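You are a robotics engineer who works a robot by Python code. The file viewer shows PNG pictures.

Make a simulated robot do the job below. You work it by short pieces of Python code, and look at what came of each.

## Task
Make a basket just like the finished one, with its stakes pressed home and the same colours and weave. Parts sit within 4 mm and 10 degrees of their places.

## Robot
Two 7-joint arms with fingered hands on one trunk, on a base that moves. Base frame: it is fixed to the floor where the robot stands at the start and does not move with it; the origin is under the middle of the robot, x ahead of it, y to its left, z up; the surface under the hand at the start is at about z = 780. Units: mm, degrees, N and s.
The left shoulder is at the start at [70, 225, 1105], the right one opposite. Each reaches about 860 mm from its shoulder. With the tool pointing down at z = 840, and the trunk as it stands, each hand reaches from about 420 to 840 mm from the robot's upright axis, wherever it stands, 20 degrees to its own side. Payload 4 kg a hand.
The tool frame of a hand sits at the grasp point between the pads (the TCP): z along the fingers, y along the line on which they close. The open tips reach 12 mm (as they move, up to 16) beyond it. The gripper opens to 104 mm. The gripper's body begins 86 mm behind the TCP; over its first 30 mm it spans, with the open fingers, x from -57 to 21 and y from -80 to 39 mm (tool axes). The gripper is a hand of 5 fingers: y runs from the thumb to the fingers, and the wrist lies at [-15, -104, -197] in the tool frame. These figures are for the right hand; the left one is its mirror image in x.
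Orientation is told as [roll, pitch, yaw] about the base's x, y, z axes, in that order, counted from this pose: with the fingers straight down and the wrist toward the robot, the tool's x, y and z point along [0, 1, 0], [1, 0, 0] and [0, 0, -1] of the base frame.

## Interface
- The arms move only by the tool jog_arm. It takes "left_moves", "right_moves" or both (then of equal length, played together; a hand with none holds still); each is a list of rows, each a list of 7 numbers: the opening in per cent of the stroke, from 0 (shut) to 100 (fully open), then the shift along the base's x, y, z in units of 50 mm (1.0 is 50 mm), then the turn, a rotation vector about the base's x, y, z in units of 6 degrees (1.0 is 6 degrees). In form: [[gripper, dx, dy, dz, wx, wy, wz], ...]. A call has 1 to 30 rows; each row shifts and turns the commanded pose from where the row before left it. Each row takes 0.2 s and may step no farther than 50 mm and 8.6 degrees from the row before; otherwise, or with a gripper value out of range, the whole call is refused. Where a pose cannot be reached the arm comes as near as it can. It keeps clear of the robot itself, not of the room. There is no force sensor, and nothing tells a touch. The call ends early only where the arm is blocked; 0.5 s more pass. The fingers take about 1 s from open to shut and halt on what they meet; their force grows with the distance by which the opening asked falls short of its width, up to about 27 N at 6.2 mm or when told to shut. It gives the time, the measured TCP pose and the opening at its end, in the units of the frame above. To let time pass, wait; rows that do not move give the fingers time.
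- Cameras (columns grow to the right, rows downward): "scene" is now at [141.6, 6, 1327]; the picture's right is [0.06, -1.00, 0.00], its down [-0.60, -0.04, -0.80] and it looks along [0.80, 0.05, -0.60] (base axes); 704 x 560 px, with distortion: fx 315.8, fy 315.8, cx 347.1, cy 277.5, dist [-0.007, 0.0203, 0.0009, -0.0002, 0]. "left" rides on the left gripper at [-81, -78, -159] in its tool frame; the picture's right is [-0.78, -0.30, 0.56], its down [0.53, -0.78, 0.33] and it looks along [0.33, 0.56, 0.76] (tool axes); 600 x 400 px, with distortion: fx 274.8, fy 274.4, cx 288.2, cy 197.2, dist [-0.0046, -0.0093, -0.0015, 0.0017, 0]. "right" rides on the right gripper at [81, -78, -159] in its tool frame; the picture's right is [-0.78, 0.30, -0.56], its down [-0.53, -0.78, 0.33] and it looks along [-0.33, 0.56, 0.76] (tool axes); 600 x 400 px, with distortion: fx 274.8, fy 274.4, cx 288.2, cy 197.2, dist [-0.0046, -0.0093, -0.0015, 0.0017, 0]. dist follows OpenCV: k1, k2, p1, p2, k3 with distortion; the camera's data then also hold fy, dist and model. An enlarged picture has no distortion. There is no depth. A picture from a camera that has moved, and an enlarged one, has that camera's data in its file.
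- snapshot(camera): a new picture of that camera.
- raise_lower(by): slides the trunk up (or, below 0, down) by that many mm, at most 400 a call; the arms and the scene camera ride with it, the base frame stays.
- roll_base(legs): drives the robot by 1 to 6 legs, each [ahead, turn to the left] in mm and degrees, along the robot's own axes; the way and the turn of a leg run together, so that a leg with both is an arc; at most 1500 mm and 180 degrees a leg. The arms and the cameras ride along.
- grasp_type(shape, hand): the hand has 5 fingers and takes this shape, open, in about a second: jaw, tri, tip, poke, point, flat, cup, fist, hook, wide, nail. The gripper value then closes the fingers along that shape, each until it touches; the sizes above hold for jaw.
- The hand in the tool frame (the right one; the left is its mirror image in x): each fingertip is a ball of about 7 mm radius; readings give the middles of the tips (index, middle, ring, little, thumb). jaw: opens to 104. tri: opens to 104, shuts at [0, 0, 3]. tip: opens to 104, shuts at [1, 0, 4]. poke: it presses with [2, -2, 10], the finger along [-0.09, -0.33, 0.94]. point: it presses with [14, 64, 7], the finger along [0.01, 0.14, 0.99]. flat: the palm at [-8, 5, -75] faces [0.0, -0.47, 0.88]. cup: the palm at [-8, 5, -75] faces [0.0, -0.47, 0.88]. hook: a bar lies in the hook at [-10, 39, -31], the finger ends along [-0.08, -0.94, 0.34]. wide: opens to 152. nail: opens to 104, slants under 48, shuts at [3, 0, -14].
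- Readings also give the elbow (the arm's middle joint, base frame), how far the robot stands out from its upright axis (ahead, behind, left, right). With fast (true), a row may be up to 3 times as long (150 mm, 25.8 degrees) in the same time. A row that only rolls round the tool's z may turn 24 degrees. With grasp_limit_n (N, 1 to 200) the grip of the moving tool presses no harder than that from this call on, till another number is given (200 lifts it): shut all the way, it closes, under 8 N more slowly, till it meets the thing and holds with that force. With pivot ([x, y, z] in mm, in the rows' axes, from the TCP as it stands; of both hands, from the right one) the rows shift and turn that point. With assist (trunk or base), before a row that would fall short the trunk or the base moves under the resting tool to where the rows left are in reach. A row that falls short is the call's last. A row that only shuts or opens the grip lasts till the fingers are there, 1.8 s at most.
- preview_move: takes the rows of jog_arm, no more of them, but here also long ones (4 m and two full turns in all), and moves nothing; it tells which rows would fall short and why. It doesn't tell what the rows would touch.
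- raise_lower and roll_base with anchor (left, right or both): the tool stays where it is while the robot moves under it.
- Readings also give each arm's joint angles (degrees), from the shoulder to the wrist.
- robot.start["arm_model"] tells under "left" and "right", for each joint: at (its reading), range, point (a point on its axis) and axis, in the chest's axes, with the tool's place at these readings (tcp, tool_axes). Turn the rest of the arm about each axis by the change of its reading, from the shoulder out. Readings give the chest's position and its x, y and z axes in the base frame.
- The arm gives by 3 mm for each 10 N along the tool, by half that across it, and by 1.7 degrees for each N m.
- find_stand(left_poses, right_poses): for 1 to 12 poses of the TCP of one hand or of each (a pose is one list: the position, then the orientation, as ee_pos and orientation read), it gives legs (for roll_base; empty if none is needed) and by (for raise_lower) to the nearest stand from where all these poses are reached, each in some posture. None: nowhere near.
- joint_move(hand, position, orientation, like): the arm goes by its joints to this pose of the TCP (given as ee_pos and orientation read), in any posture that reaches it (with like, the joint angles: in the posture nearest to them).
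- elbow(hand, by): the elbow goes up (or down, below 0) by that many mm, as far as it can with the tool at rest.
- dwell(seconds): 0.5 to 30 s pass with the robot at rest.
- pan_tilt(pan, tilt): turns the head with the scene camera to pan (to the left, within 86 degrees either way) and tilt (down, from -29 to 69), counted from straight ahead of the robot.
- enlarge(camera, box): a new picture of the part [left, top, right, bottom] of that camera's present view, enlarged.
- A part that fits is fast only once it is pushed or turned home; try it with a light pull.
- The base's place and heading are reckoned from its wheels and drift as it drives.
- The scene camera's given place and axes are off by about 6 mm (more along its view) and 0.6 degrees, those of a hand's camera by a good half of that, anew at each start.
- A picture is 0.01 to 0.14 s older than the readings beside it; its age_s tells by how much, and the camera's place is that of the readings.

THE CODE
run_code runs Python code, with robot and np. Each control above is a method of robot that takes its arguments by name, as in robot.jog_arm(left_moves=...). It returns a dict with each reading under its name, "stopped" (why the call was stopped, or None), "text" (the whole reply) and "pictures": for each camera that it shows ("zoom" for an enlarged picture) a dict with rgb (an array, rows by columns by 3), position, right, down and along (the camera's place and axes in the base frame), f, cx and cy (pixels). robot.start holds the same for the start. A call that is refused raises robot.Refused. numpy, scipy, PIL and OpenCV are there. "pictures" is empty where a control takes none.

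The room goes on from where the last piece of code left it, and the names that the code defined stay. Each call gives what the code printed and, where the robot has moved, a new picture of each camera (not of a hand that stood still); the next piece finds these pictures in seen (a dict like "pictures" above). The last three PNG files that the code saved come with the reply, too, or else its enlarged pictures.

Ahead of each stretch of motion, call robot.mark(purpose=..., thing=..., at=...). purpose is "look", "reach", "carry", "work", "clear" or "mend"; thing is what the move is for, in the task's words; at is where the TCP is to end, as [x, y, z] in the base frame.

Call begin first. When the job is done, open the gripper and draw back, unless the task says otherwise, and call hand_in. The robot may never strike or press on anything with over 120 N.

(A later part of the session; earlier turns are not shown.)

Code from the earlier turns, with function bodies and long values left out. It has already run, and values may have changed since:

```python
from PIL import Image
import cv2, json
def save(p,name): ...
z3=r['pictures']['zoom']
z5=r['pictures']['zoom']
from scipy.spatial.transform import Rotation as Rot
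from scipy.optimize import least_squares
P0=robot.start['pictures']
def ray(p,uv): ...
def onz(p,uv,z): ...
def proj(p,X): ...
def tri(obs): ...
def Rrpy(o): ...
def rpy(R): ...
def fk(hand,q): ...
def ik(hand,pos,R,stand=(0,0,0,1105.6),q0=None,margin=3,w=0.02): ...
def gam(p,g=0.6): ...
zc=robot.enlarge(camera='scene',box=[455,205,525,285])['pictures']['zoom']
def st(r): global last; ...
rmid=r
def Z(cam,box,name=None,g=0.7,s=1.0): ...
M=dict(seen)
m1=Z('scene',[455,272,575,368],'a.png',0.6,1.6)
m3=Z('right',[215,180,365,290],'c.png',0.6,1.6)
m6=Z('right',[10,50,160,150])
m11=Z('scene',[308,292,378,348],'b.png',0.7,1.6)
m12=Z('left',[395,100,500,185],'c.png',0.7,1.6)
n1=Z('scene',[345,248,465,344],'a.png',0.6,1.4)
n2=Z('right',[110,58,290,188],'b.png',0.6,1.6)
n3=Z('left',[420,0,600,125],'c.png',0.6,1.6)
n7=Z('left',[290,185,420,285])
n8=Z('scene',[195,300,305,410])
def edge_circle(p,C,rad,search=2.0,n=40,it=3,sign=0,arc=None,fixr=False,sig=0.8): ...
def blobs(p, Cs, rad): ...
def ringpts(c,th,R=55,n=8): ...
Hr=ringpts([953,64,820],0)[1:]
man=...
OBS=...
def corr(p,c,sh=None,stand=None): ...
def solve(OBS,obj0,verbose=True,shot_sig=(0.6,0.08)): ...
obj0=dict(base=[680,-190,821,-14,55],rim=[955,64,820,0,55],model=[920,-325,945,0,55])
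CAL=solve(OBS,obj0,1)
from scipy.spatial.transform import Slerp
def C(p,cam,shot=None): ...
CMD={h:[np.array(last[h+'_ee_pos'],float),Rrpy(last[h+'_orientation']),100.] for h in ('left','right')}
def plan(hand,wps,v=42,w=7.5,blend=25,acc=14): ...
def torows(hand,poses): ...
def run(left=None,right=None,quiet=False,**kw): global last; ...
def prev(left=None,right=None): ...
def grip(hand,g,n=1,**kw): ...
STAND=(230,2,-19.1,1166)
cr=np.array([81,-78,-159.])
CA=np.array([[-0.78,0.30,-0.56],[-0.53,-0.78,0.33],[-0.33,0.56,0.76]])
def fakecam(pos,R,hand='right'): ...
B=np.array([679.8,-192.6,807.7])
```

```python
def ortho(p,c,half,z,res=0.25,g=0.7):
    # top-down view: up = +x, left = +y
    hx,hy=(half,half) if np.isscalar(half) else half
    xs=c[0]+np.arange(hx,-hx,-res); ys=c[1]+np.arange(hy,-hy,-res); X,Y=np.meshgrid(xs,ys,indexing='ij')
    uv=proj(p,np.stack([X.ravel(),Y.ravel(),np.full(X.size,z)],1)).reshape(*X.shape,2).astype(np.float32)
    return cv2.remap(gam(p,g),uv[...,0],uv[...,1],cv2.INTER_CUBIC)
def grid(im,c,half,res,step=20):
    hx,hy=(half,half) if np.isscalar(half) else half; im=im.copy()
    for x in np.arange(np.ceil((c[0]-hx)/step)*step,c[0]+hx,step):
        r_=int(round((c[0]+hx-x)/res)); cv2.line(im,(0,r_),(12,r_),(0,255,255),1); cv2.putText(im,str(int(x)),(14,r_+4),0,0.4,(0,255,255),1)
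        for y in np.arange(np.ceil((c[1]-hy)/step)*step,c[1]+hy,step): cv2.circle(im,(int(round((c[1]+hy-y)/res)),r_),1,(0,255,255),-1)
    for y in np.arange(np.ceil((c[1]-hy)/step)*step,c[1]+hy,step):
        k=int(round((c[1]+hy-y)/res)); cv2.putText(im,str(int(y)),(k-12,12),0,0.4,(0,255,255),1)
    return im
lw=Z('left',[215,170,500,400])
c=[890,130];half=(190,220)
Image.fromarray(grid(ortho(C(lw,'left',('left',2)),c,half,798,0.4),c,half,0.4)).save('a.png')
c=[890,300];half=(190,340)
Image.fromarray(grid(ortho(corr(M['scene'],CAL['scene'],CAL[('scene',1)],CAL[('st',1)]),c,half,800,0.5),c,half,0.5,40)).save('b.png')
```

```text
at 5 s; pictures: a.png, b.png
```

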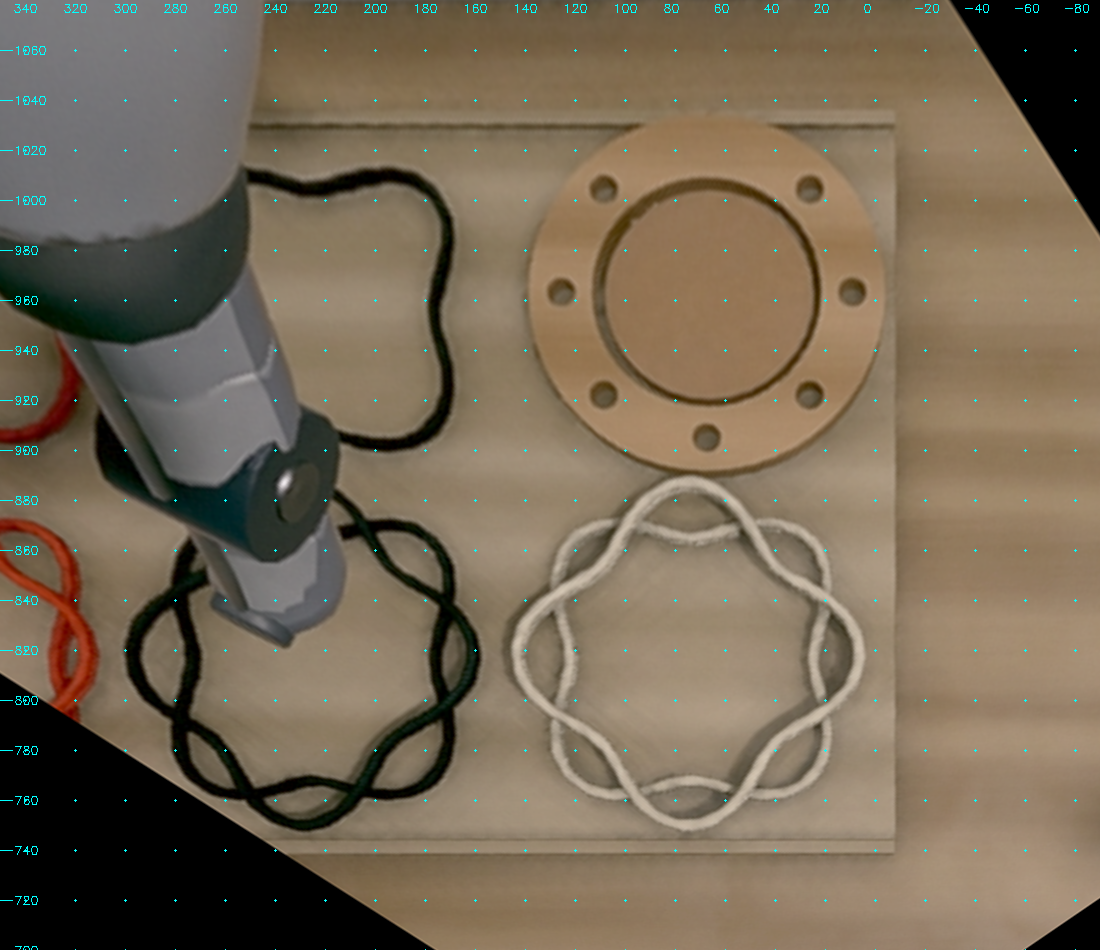

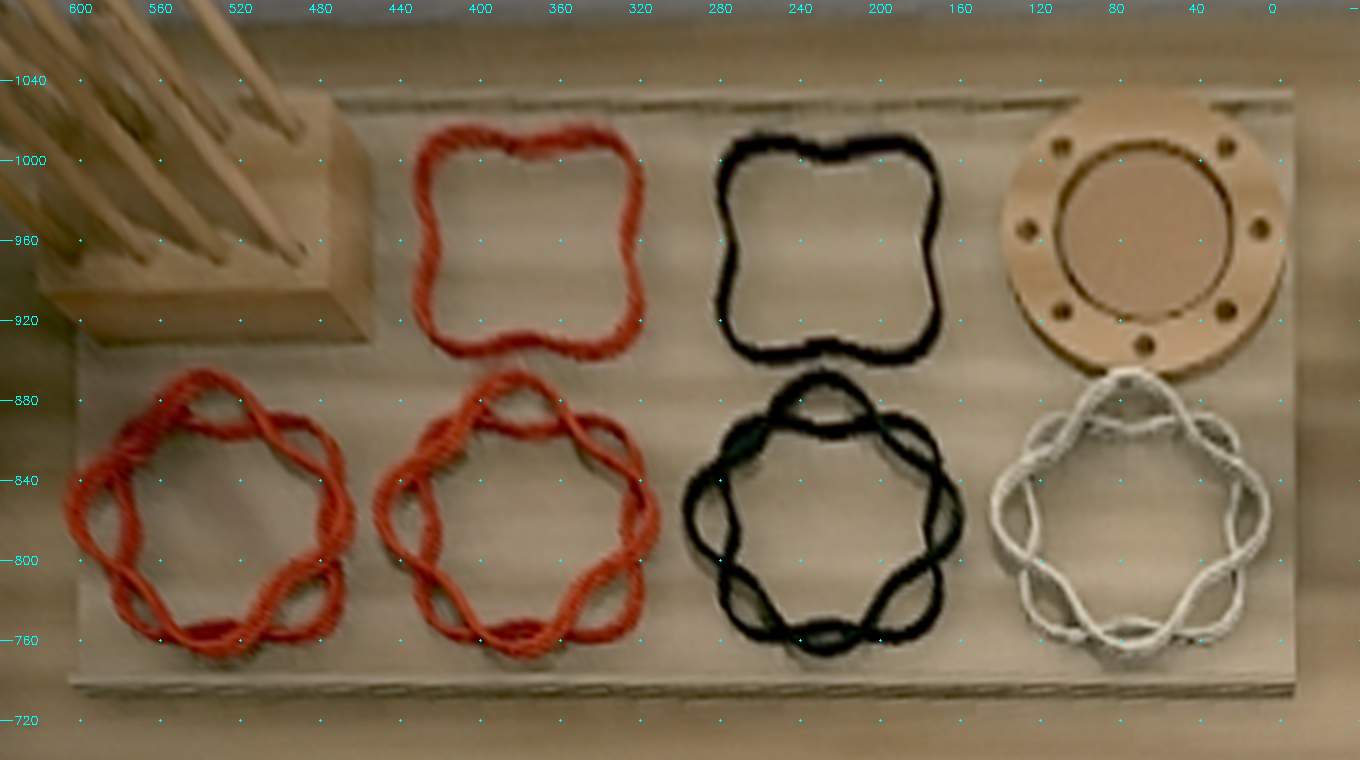

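```python
pl=plan('left',[([950,67,900],[0,0,-70],100)])
pr=plan('right',[([730,-425,945],[0,-20,60],100)])
prev(pl,pr)
robot.mark(purpose='reach',thing='rim',at=[950,67,900])
r=robot.grasp_type(shape='wide',hand='left'); print(r['left_fingertips'],r['left_width'])
w1=Z('scene',[110,140,260,280],'a.png',0.5,1.3)
```

```text
14 rows; every row is in reach
left fingertips at the last pose, as now bent (base frame): [[964.0, 12.0, 898.0], [980.0, 17.0, 897.0], [996.0, 22.0, 901.0], [1009.0, 29.0, 920.0], [929.0, 124.0, 899.0]]
right fingertips at the last pose, as now bent (base frame): [[752.0, -372.0, 963.0], [767.0, -380.0, 962.0], [781.0, -390.0, 966.0], [790.0, -404.0, 983.0], [702.0, -471.0, 924.0]]
[[-6.3, 81.5, -12.8], [11.3, 79.1, -11.5], [27.5, 81.3, -15.0], [44.6, 73.1, -32.4], [0.6, -83.6, -14.6]] 148.8
at 6 s; pictures: scene, left, a.png
```

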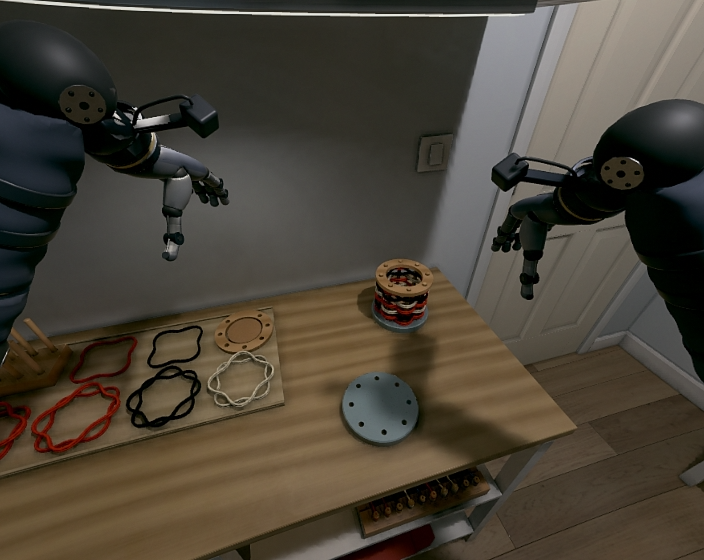

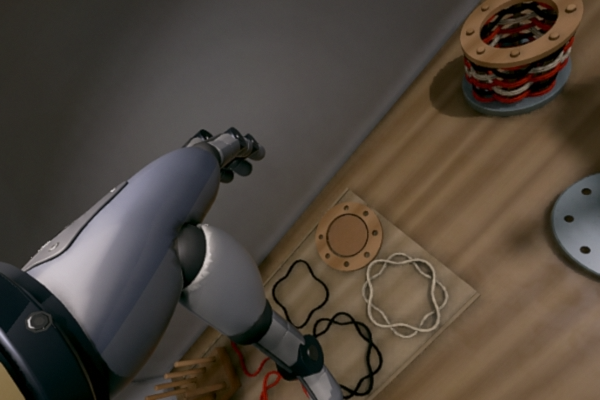

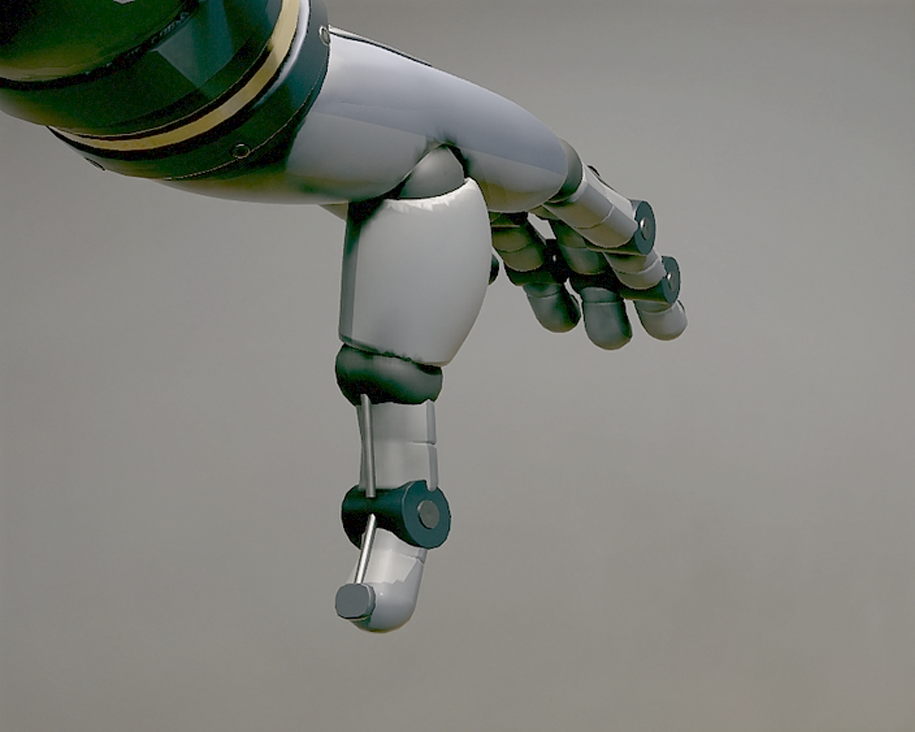

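```python
pl=plan('left',[([956,67,860],[0,0,-70],100)])
r=run(pl,pr); print(r['left_fingertips'],r['left_width'])
```

```text
left t 9.5 rows 14 cmd [956.  67. 860.] [  0.   0. -70.] err [-3.1  3.6  1.2] [ 0.17 -0.47  0.2 ] w 152.3 q [55.2, 38.1, -39.5, 61.4, 78.4, -70.9, -45.0] elb [646.3, 301.0, 1026.7] chest z 1165.7
right t 9.5 rows 14 cmd [ 730. -425.  945.] [  0. -20.  60.] err [-2.   2.8  2.7] [0.13 0.03 0.03] w 103.8 q [51.7, 36.0, -24.4, 66.1, 98.0, -87.9, -66.7] elb [375.7, -483.6, 1013.3] chest z 1165.7
[[-6.3, 83.4, -14.9], [11.0, 83.2, -14.2], [27.5, 83.3, -17.5], [44.7, 75.3, -36.0], [-0.1, -83.1, -14.9]] 152.3
at 10 s; pictures: scene, right, left
```

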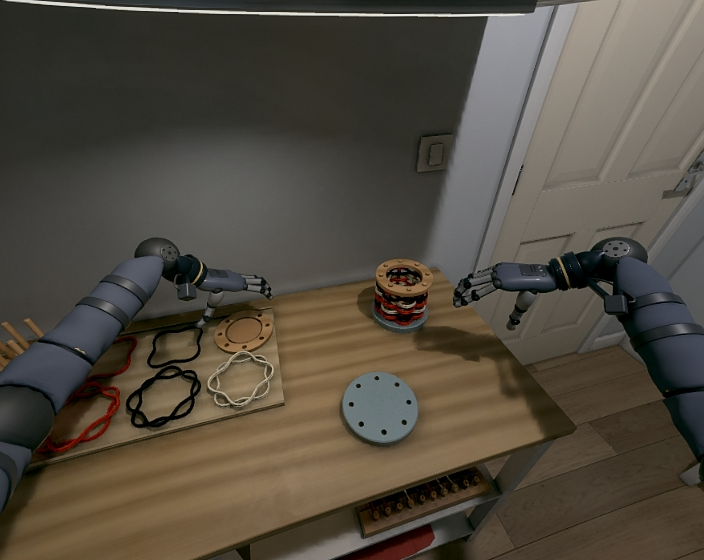

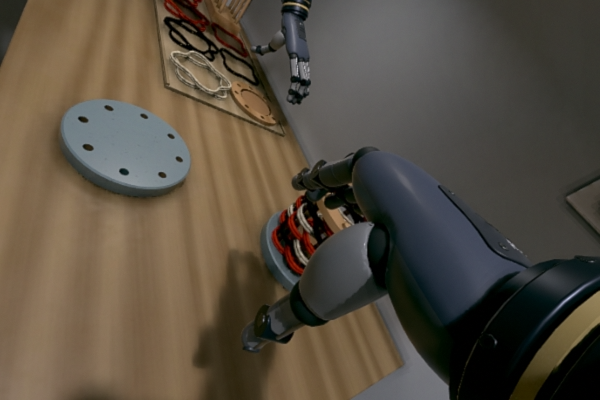

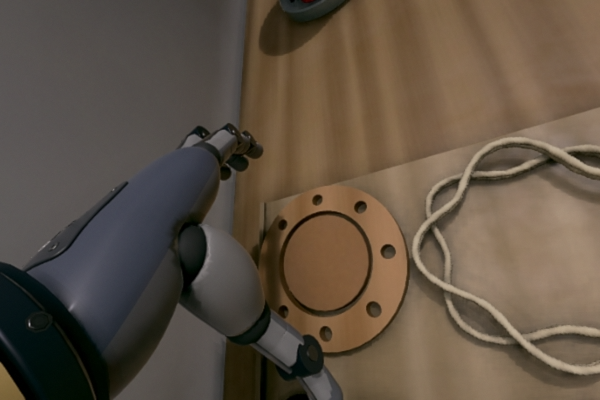

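```python
r=robot.snapshot(camera='left'); st(r)
def addobs(p,cam,shot,obj,rad,skip=()):
    v=CAL[('o',obj)] if ('o',obj) in CAL else obj0[obj]; Cs=ringpts(v[:3],v[3],v[4]); q=C(p,cam)
    o,b=blobs(q,Cs,rad); o=[x for x in o if x[0] not in skip]
    print(cam,shot,obj,[float(x) for x in b[1:]],[(k,float(round(r_,2)),float(round(e,2))) for k,uv,r_,e in o])
    OBS.extend(dict(p=p,cam=cam,shot=(cam,shot),stand=2,pt=(obj,k),uv=uv) for k,uv,_,_ in o)
a1=Z('left',[230,175,490,365],'a.png'); addobs(a1,'left',3,'rim',5.7,(0,))
a2=Z('right',[45,90,205,200],'b.png'); addobs(a2,'right',3,'base',5.2)
a3=Z('right',[220,10,370,140],'c.png',0.6,1.5); 
a4=Z('right',[205,70,305,135]); addobs(a4,'right',3,'rim',5.7,(0,))
a5=Z('scene',[320,360,440,456]); addobs(a5,'scene',3,'base',5.2)
a6=Z('scene',[195,270,305,360]); addobs(a6,'scene',3,'rim',5.7,(0,))
CAL=solve(OBS,obj0,2)
```

```text
Traceback (most recent call last):
  File "code21", line 2, in <module>
    r=robot.snapshot(camera='left'); st(r)
                                     ~~^^^
  File "code8", line 6, in st
    print('t',r['time'],'stopped',r['stopped'])
              ~^^^^^^^^
KeyError: 'time'
at 10 s; pictures: none, as the robot has not moved
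```

```python
print(r['text']); print(seen['left']['position'],r['pictures']['left']['position'])
def addobs(p,cam,shot,obj,rad,skip=()):
    v=CAL[('o',obj)] if ('o',obj) in CAL else obj0[obj]; Cs=ringpts(v[:3],v[3],v[4]); q=C(p,cam)
    o,b=blobs(q,Cs,rad); o=[x for x in o if x[0] not in skip]
    print(cam,shot,obj,[float(x) for x in b[1:]],[(k,float(round(r_,2)),float(round(e,2))) for k,uv,r_,e in o])
    OBS.extend(dict(p=p,cam=cam,shot=(cam,shot),stand=2,pt=(obj,k),uv=uv) for k,uv,_,_ in o)
a1=Z('left',[230,175,490,365],'a.png'); addobs(a1,'left',3,'rim',5.7,(0,))
a2=Z('right',[45,90,205,200],'b.png'); addobs(a2,'right',3,'base',5.2)
a3=Z('right',[220,10,370,140],'c.png',0.6,1.5); 
a4=Z('right',[205,70,305,135]); addobs(a4,'right',3,'rim',5.7,(0,))
a5=Z('scene',[320,360,440,456]); addobs(a5,'scene',3,'base',5.2)
a6=Z('scene',[195,270,305,360]); addobs(a6,'scene',3,'rim',5.7,(0,))
CAL=solve(OBS,obj0,2)
```

```text
taken
[ 850.6  115.1 1019.4] [ 850.6  115.1 1019.4]
left 3 rim [0.0, 3.0] [(1, 5.51, 0.11), (2, 5.57, 0.04), (3, 5.58, 0.03), (4, 5.57, 0.03), (5, 5.52, 0.03), (6, 5.49, 0.06), (7, 5.4, 0.11)]
right 3 base [-3.0, -4.0] [(0, 5.09, 0.05), (1, 5.1, 0.09), (2, 5.1, 0.09), (3, 5.09, 0.04), (4, 5.1, 0.04), (5, 5.15, 0.03), (6, 5.12, 0.03), (7, 5.1, 0.04)]
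right 3 rim [-5.0, -5.0] [(4, 5.67, 0.14), (7, 5.35, 0.11)]
scene 3 base [0.0, -1.0] [(0, 5.21, 0.04), (1, 5.19, 0.04), (2, 5.23, 0.03), (3, 5.22, 0.03), (4, 5.21, 0.03), (5, 5.22, 0.05), (6, 5.23, 0.04), (7, 5.2, 0.05)]
scene 3 rim [0.0, -1.0] [(1, 5.65, 0.09), (2, 5.74, 0.08), (3, 5.69, 0.06), (4, 5.72, 0.05), (5, 5.68, 0.06), (6, 5.69, 0.06), (7, 5.63, 0.09)]
scene [ 1.15 -0.14 -4.08 -0.58 -0.04  0.1 ] +- [1.44 1.77 1.98 0.06 0.12 0.09]
left [ 0.52  0.13  2.58 -0.02  0.01  0.27] +- [1.41 1.35 1.79 0.11 0.1  0.12]
right [ 1.11 -1.71 -3.71 -0.24 -0.01  0.05] +- [1.6  1.03 1.54 0.11 0.09 0.11]
('left', 0) [-0.12 -0.12 -0.13 -0.01  0.04 -0.02] +- [0.58 0.58 0.59 0.07 0.07 0.07]
('left', 1) [ 0.23  0.01 -0.04  0.   -0.03  0.  ] +- [0.58 0.55 0.52 0.07 0.07 0.06]
('left', 2) [ 0.1   0.67 -0.21  0.03 -0.02  0.01] +- [0.52 0.75 0.51 0.07 0.06 0.06]
('left', 3) [-0.4  -0.1   0.34 -0.01  0.02 -0.01] +- [0.69 0.55 0.62 0.07 0.08 0.06]
('right', 0) [ 0.08  0.22 -0.6   0.03  0.04  0.04] +- [0.54 0.58 0.66 0.07 0.08 0.07]
('right', 1) [-0.13  0.03  0.52  0.03 -0.01 -0.01] +- [0.54 0.53 0.48 0.07 0.06 0.06]
('right', 2) [ 0.25 -0.26  0.12 -0.05 -0.02  0.03] +- [0.56 0.58 0.46 0.07 0.07 0.06]
('right', 3) [-0.05 -0.22 -0.04 -0.02  0.01 -0.1 ] +- [0.58 0.63 0.49 0.06 0.07 0.07]
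('scene', 0) [ 0.05 -0.08 -0.14 -0.01 -0.   -0.03] +- [0.52 0.55 0.51 0.05 0.05 0.06]
('scene', 1) [-0.08 -0.04  0.12 -0.01  0.    0.02] +- [0.51 0.52 0.46 0.05 0.05 0.06]
('scene', 2) [ 0.06 -0.05 -0.06  0.02  0.    0.  ] +- [0.45 0.48 0.46 0.05 0.05 0.05]
('scene', 3) [-0.02  0.13  0.1   0.01  0.    0.01] +- [0.45 0.51 0.47 0.05 0.05 0.05]
('st', 0) [2.37 1.93 0.28] +- [0.86 0.93 0.07]
('st', 1) [-0.04  0.26  0.25] +- [0.81 0.9  0.06]
('o', 'base') [ 680.6  -193.06  803.85  -13.1    58.05] +- [0.67 0.75 2.   0.14 0.15]
('o', 'rim') [963.87  68.17 799.89  -0.09  58.06] +- [1.1  1.18 2.02 0.14 0.14]
('o', 'model') [ 930.09 -340.49  918.9   -12.93   58.  ] +- [0.8  0.89 1.99 0.17 0.16]
cost 19.467499484076658 422 {"(('scene', 2), 'model')": 1.01, "(('scene', 1), 'model')": 1.02}
at 10 s; pictures: a.png, b.png, c.png
```

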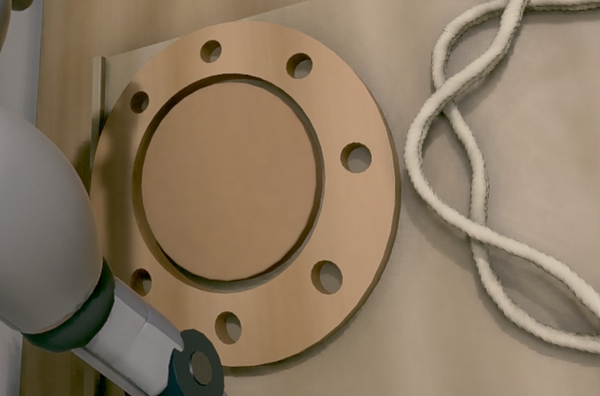

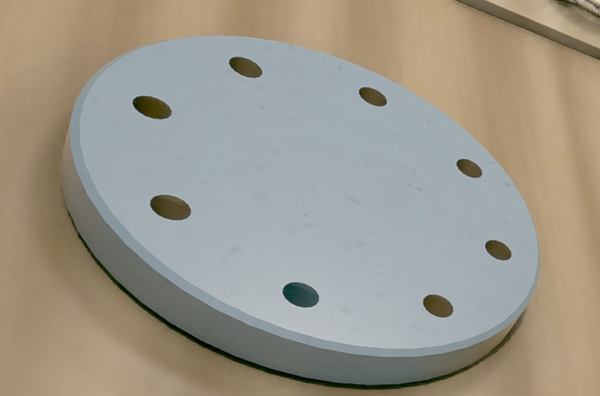

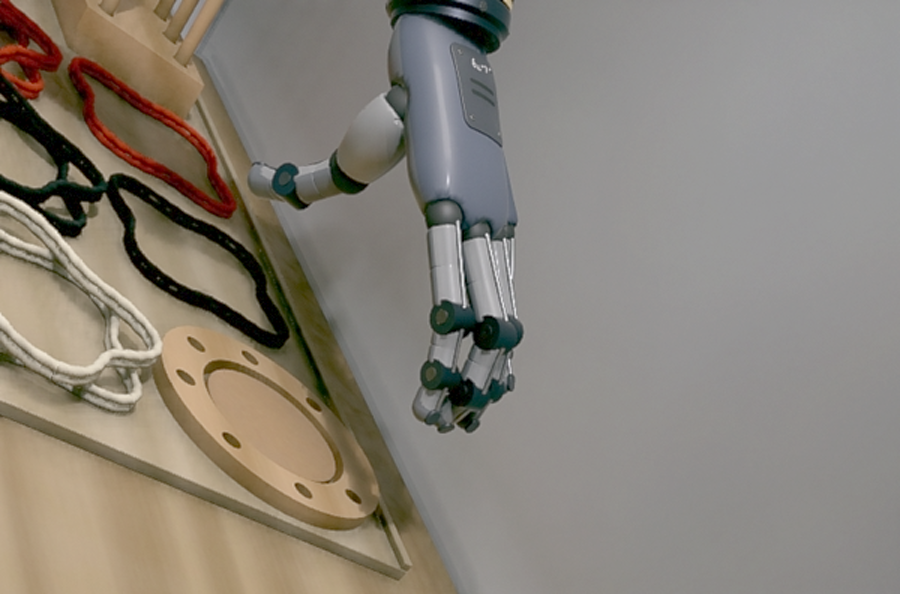

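```python
def toolpose(p,hand='left'):
    # TCP pose that belongs to a hand camera picture
    Rm=np.stack([p['right'],p['down'],p['along']],1); Rt=Rm@RC[hand].T; U,_,Vt=np.linalg.svd(Rt); Rt=U@Vt
    return np.array(p['position'])-Rt@TC[hand],Rt
RC={};TC={}
for h in ('left','right'):
    Rs=[];ts=[]
    for rr,pp in ((robot.start,P0[h]),(rmid,M[h])):
        Rt=Rrpy(rr[h+'_orientation']); Rs.append(Rt.T@np.stack([pp['right'],pp['down'],pp['along']],1)); ts.append(Rt.T@(pp['position']-np.array(rr[h+'_ee_pos'])))
    RC[h]=Rot.from_matrix(np.array(Rs)).mean().as_matrix(); TC[h]=np.mean(ts,0); print(h,ts,RC[h].T.round(4).tolist())
tp,tR=toolpose(a1); print(tp,rpy(tR))
tips=np.array([[-6.3, 83.4, -14.9], [11.0, 83.2, -14.2], [27.5, 83.3, -17.5], [44.7, 75.3, -36.0], [-0.1, -83.1, -14.9]])
def draw(p,name,balls=(),pts=(),lines=(),g=0.6,s=1.5,rb=7):
    im=cv2.resize(gam(p,g),None,fx=s,fy=s,interpolation=cv2.INTER_CUBIC); f=lambda uv: tuple(int(round(((x+.5)*s-.5)*16)) for x in uv)
    for b in balls:
        d=np.array(b)-p['position']; d/=np.linalg.norm(d); e1=np.cross(d,[0.1,0.2,1]); e1/=np.linalg.norm(e1); e2=np.cross(d,e1); a=np.linspace(0,2*np.pi,33)
        lines=list(lines)+[np.array(b)+rb*(np.cos(a)[:,None]*e1+np.sin(a)[:,None]*e2)]
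    for L in lines: cv2.polylines(im,[np.array([f(u) for u in proj(p,L).reshape(-1,2)],np.int32)],False,(0,255,0),1,cv2.LINE_AA,4)
    for q in pts: cv2.circle(im,f(proj(p,q)),24,(255,0,255),-1,cv2.LINE_AA,4)
    if name: Image.fromarray(im).save(name)
    return im
W=tp+tips@tR.T
b1=Z('scene',[180,255,290,343]); draw(C(b1,'scene',('scene',3)),'a.png',W)
b2=Z('right',[235,35,335,110]); draw(C(b2,'right',('right',3)),'b.png',W)
b3=Z('left',[180,105,290,185]); draw(C(b3,'left'),'c.png',W)
```

```text
left [array([ -80.84,  -77.04, -158.86]), array([ -80.37,  -76.92, -158.23])] [[-0.7753, -0.2956, 0.5581], [0.5356, -0.7761, 0.3329], [0.3347, 0.557, 0.7601]]
right [array([  81.4,  -77.8, -158.4]), array([  81.51,  -78.17, -157.6 ])] [[-0.7761, 0.2966, -0.5565], [-0.5349, -0.7771, 0.3318], [-0.334, 0.5552, 0.7617]]
[953.67  71.44 861.19] [  0.36   0.13 -69.75]
at 10 s; pictures: a.png, b.png, c.png
```

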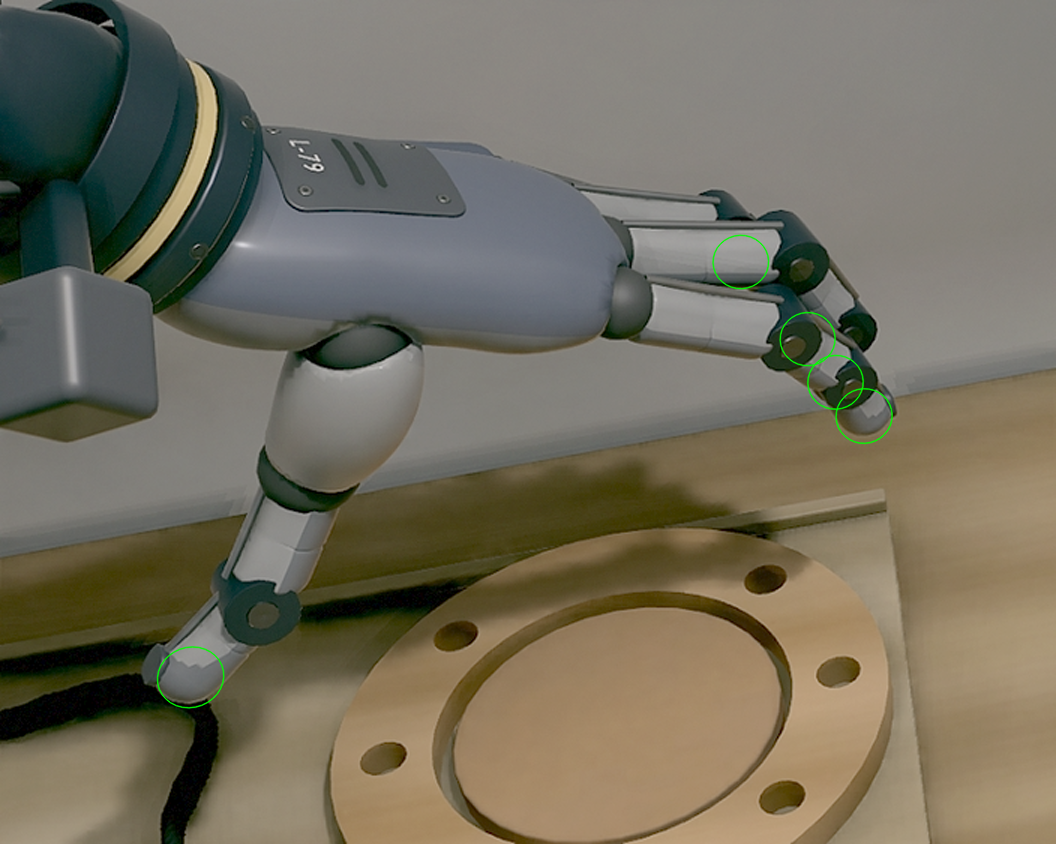

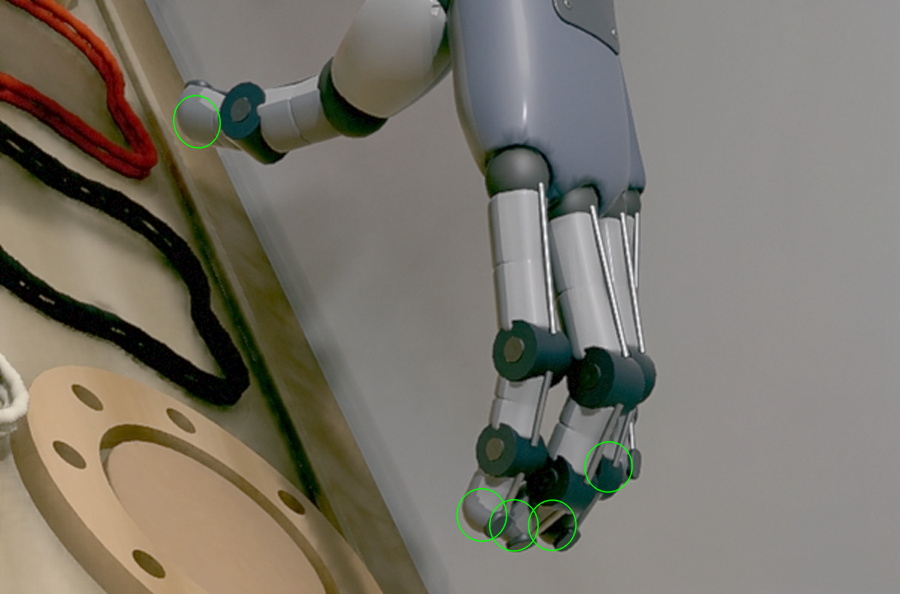

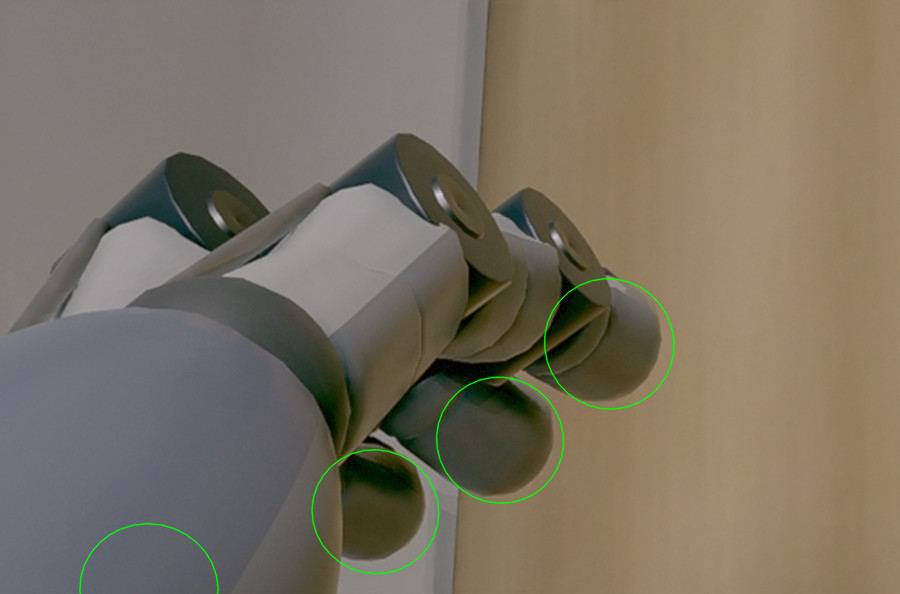

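```python
rc=CAL[('o','rim')][:3]; bc=CAL[('o','base')][:3]
qa=C(a1,'left',('left',3)); qs=C(a6,'scene',('scene',3)); qr=C(a4,'right',('right',3)); ql=C(n7,'left',('left',2)); qm=corr(m11,CAL['scene'],CAL[('scene',1)],CAL[('st',1)]); qm2=corr(m12,CAL['left'],CAL[('left',1)],CAL[('st',1)])
for nm,q in (('left3',qa),('scene3',qs),('left2',ql),('m11',qm),('m12',qm2)):
    print(nm,'outer',edge_circle(q,rc,71,1.5,fixr=False),'inner',edge_circle(q,rc,45.5,1.2))
    for dz in (-1,-2,-3): print('    disc',dz,edge_circle(q,rc+[0,0,dz],41.5,1.2))
def circ(c,r_,n=72): a=np.linspace(0,2*np.pi,n+1); return np.array(c)+r_*np.stack([np.cos(a),np.sin(a),0*a],1)
draw(qr,'a.png',lines=[circ(rc,71),circ(rc-[0,0,10],71),circ(rc,45.5),circ(rc-[0,0,2],41.5)],s=2)
qb=C(a2,'right',('right',3))
draw(qb,'b.png',lines=[circ(bc,74),circ(bc-[0,0,2],76),circ(bc-[0,0,22],76)],s=2)
```

```text
left3 outer (array([963.85,  68.15, 799.89]), np.float64(70.98588049156572), np.float64(0.11848767668975313)) inner (array([963.75,  68.2 , 799.89]), np.float64(45.81875465774668), np.float64(0.08832626274030986))
    disc -1 (array([963.36,  67.77, 798.89]), np.float64(41.56965195019264), np.float64(0.11432228384971665))
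    disc -2 (array([963.88,  67.57, 797.89]), np.float64(41.76754229933599), np.float64(0.12855128922701553))
    disc -3 (array([964.39,  67.35, 796.89]), np.float64(41.950636656823534), np.float64(0.11192515929812785))
scene3 outer (array([963.91,  68.17, 799.89]), np.float64(71.04060954422881), np.float64(0.052713884921175236)) inner (array([963.82,  68.14, 799.89]), np.float64(45.891723886096635), np.float64(0.08692878140263716))
    disc -1 (array([962.59,  67.24, 798.89]), np.float64(41.6543989881241), np.float64(0.12033245384881042))
    disc -2 (array([963.6 ,  67.42, 797.89]), np.float64(41.7341430920397), np.float64(0.1244812352452982))
    disc -3 (array([964.62,  67.6 , 796.89]), np.float64(41.794757251047166), np.float64(0.12534769616830133))
left2 outer (array([963.78,  68.12, 799.89]), np.float64(71.00476711084845), np.float64(0.07404558757852442)) inner (array([963.87,  68.29, 799.89]), np.float64(45.8044018438942), np.float64(0.09330748115521814))
    disc -1 (array([963.33,  67.22, 798.89]), np.float64(41.62212845747647), np.float64(0.12871553226818833))
    disc -2 (array([963.81,  67.33, 797.89]), np.float64(41.70128951767768), np.float64(0.13224453997029073))
    disc -3 (array([964.29,  67.45, 796.89]), np.float64(41.78165339456999), np.float64(0.13090347324249407))
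m11 outer (array([963.83,  68.16, 799.89]), np.float64(70.97496063266952), np.float64(0.06800867302483482)) inner (array([963.86,  68.15, 799.89]), np.float64(45.92764023429063), np.float64(0.04425582609780321))
    disc -1 (array([962.48,  67.36, 798.89]), np.float64(41.71375308597754), np.float64(0.09609036543768212))
    disc -2 (array([963.48,  67.45, 797.89]), np.float64(41.77488961926882), np.float64(0.0907156235833746))
    disc -3 (array([964.47,  67.55, 796.89]), np.float64(41.84582010086539), np.float64(0.09333069633142799))
m12 outer (array([963.84,  68.19, 799.89]), np.float64(71.02086213801681), np.float64(0.05264984047745003)) inner (array([963.88,  68.14, 799.89]), np.float64(45.85798969246602), np.float64(0.07477523491743554))
    disc -1 (array([963.25,  67.77, 798.89]), np.float64(41.668190697524174), np.float64(0.11444999228761077))
    disc -2 (array([963.79,  67.57, 797.89]), np.float64(41.749799238994676), np.float64(0.11609026764596919))
    disc -3 (array([964.32,  67.37, 796.89]), np.float64(41.83029191240889), np.float64(0.11549480550802116))
at 10 s; pictures: a.png, b.png
```

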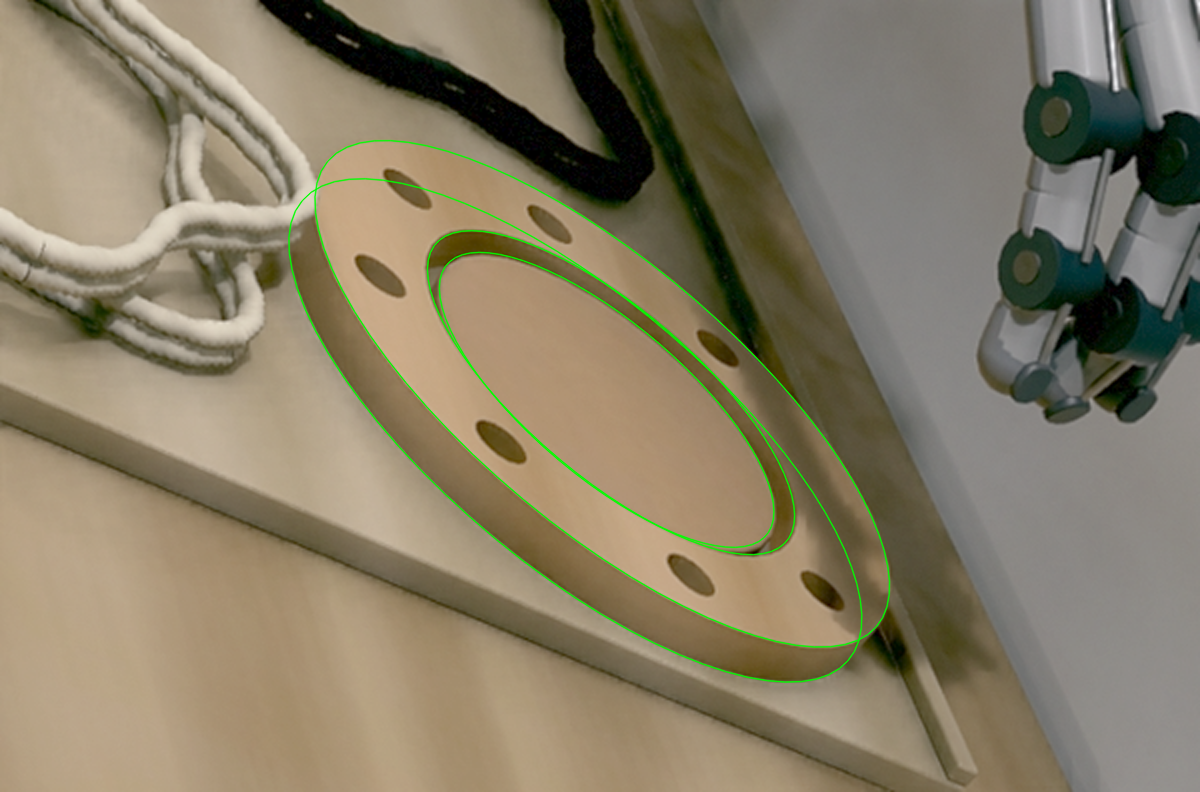

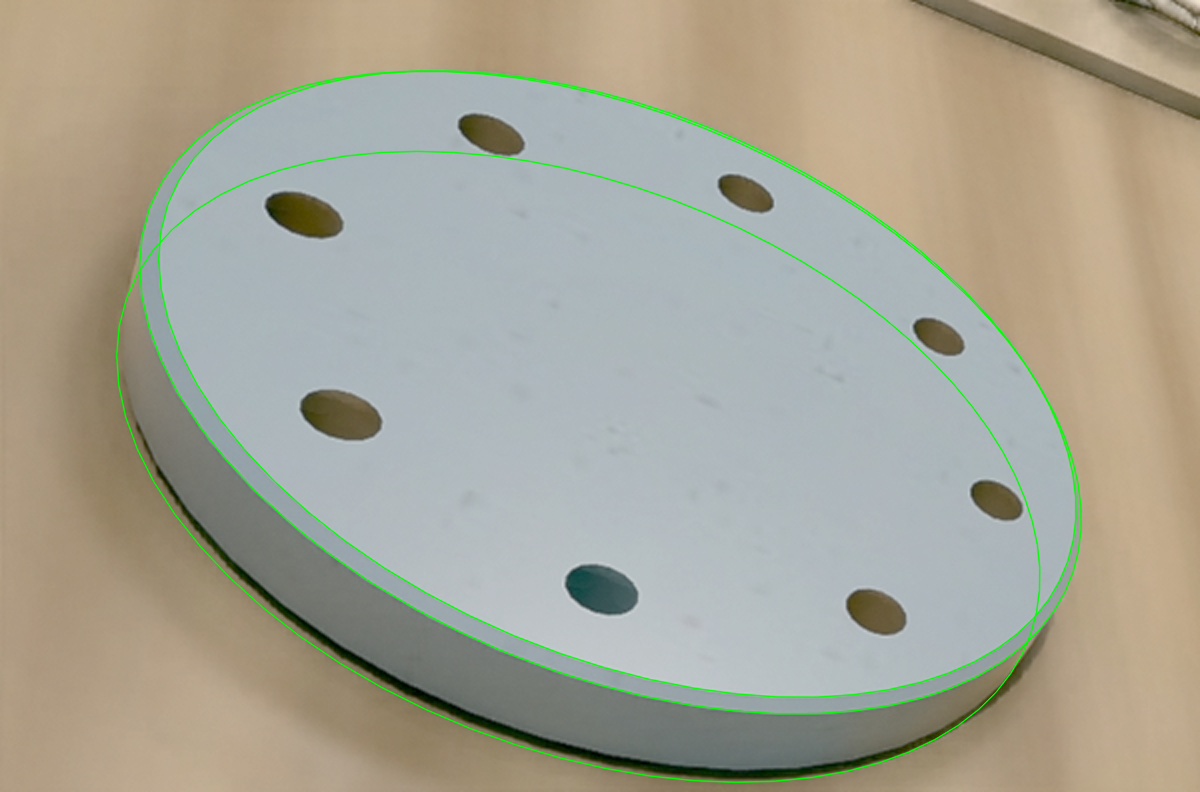

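```python
CMD['left'][0]=np.array([953.2,71.0,861.2]); CMD['left'][1]=Rrpy([0.3,-0.1,-69.8])
CMD['right'][0]=np.array([728,-422.2,947.7])
robot.mark(purpose='reach',thing='rim',at=[962,68.6,783.5])
r=run(plan('left',[([962.0,68.6,815],[0,0,-70],100),([962.0,68.6,799],None,None)]))
def tipsW(r,hand='left'): return np.array(r[hand+'_ee_pos'])+np.array(r[hand+'_fingertips'])@Rrpy(r[hand+'_orientation']).T
W=tipsW(r); print(W, np.linalg.norm(W[:,:2]-rc[:2],axis=1))
b1=Z('scene',[180,280,290,368]); draw(C(b1,'scene',('scene',3)),'a.png',W)
b2=Z('right',[205,30,315,135]); draw(C(b2,'right',('right',3)),'b.png',W)
```

```text
left t 11.0 rows 5 cmd [962.   68.6 799. ] [  0.   0. -70.] err [ 1.5 -0.9  0.6] [ 0.44  0.26 -0.4 ] w 152.3 q [53.9, 32.7, -39.4, 49.3, 78.5, -66.6, -54.5] elb [653.0, 270.2, 1011.3] chest z 1165.7
[[ 985.61  -13.09  813.78]
 [1001.84   -7.09  813.05]
 [1017.43   -1.68  816.32]
 [1031.03   11.49  834.86]
 [ 935.6   145.83  815.22]] [84.12 84.3  88.02 87.89 82.65]
at 11 s; pictures: scene, left, a.png, b.png
```

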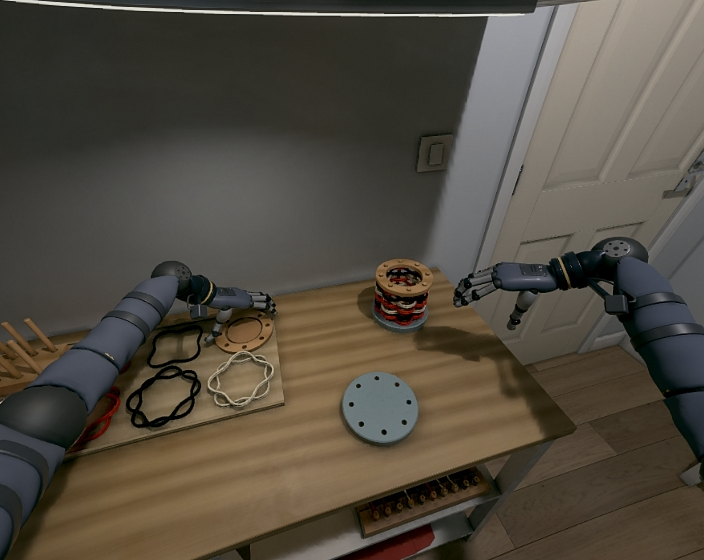

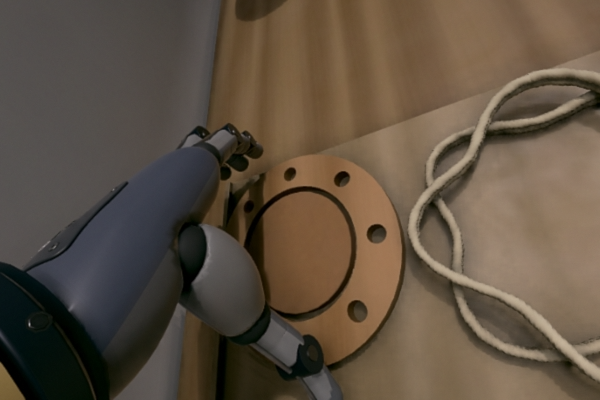

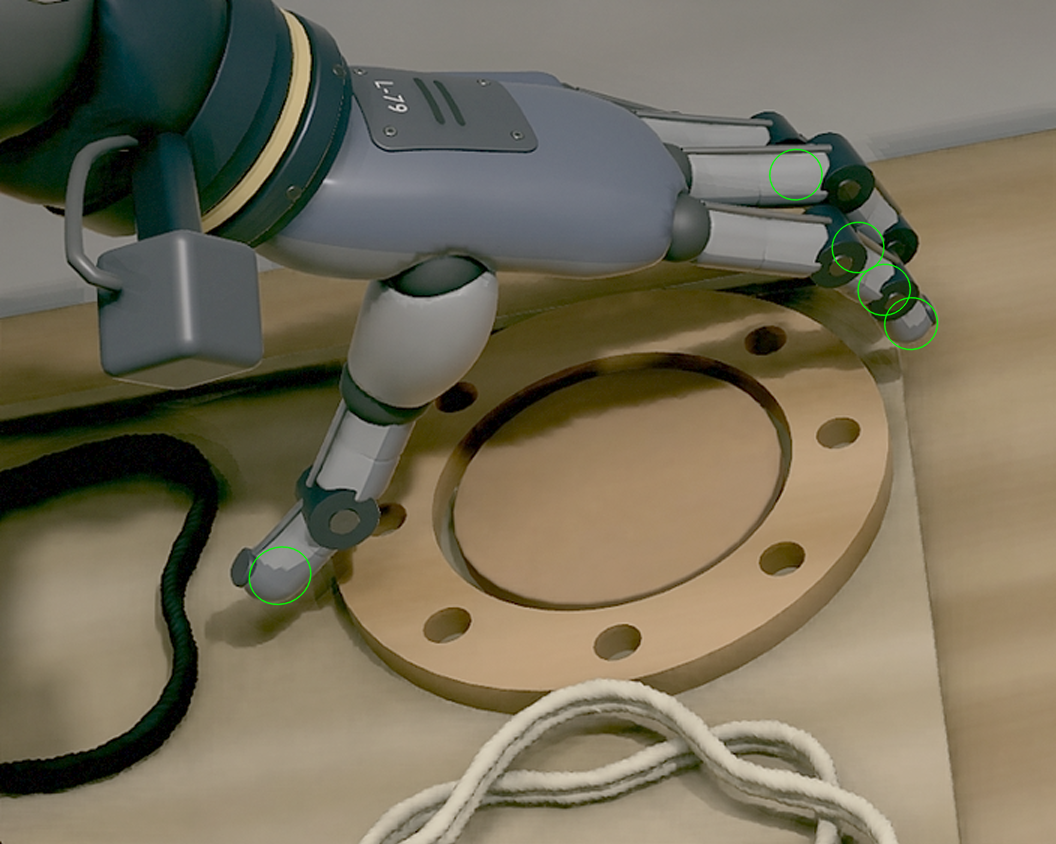

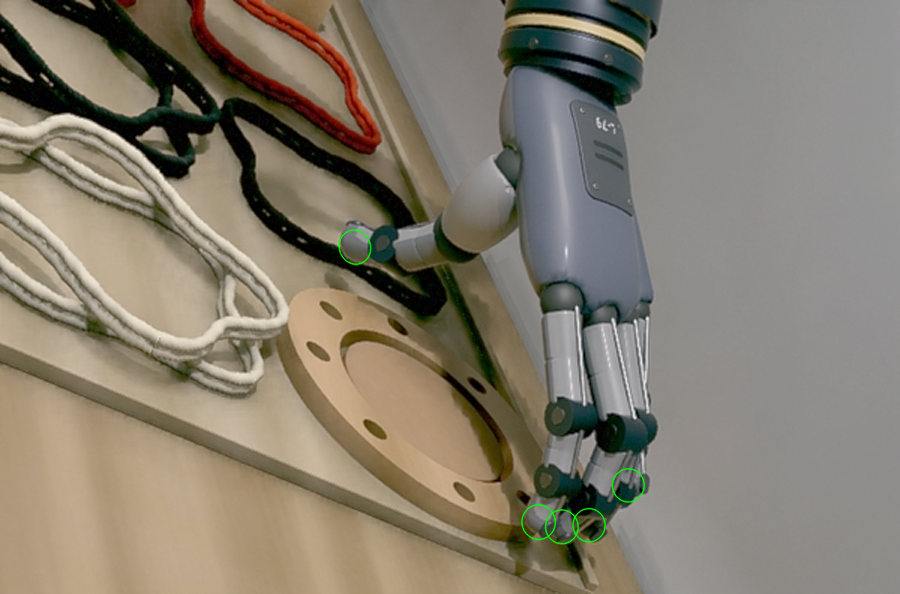

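```python
r=run(plan('left',[([961.2,69.8,783.0],None,None,8)]))
W=tipsW(r); print(W, np.linalg.norm(W[:,:2]-rc[:2],axis=1))
r=grip('left',0,grasp_limit_n=12)
W=tipsW(r); print(W, np.linalg.norm(W[:,:2]-rc[:2],axis=1))
b1=Z('scene',[180,280,290,368],'a.png',0.6,1.5)
b2=Z('right',[205,30,315,135],'b.png',0.6,1.5)
```

```text
left t 11.9 rows 3 cmd [961.2  69.8 783. ] [  0.   0. -70.] err [ 4.2 -1.  -1.4] [ 0.4   0.36 -0.4 ] w 152.3 q [53.4, 31.3, -39.2, 46.2, 78.6, -65.1, -57.1] elb [651.1, 264.1, 1007.7] chest z 1165.7
[[ 987.53  -11.98  795.79]
 [1003.76   -5.99  795.03]
 [1019.36   -0.57  798.28]
 [1032.99   12.61  816.79]
 [ 937.42  147.23  797.23]] [83.57 84.2  88.34 88.68 83.36]
left t 14.0 rows 1 cmd [961.2  69.8 783. ] [  0.   0. -70.] err [ 3.9 -5.6  6.5] [-0.62 -0.33 -0.4 ] w 136.9 q [53.5, 31.5, -38.7, 46.7, 79.2, -65.0, -57.2] elb [649.2, 264.7, 1010.4] chest z 1166.1
[[ 982.67   -2.44  792.03]
 [1002.25   -7.98  801.7 ]
 [1014.58    9.59  794.88]
 [1027.11   17.82  815.36]
 [ 937.42  141.56  802.2 ]] [73.07 85.27 77.47 80.83 78.01]
at 14 s; pictures: scene, left, a.png, b.png
```

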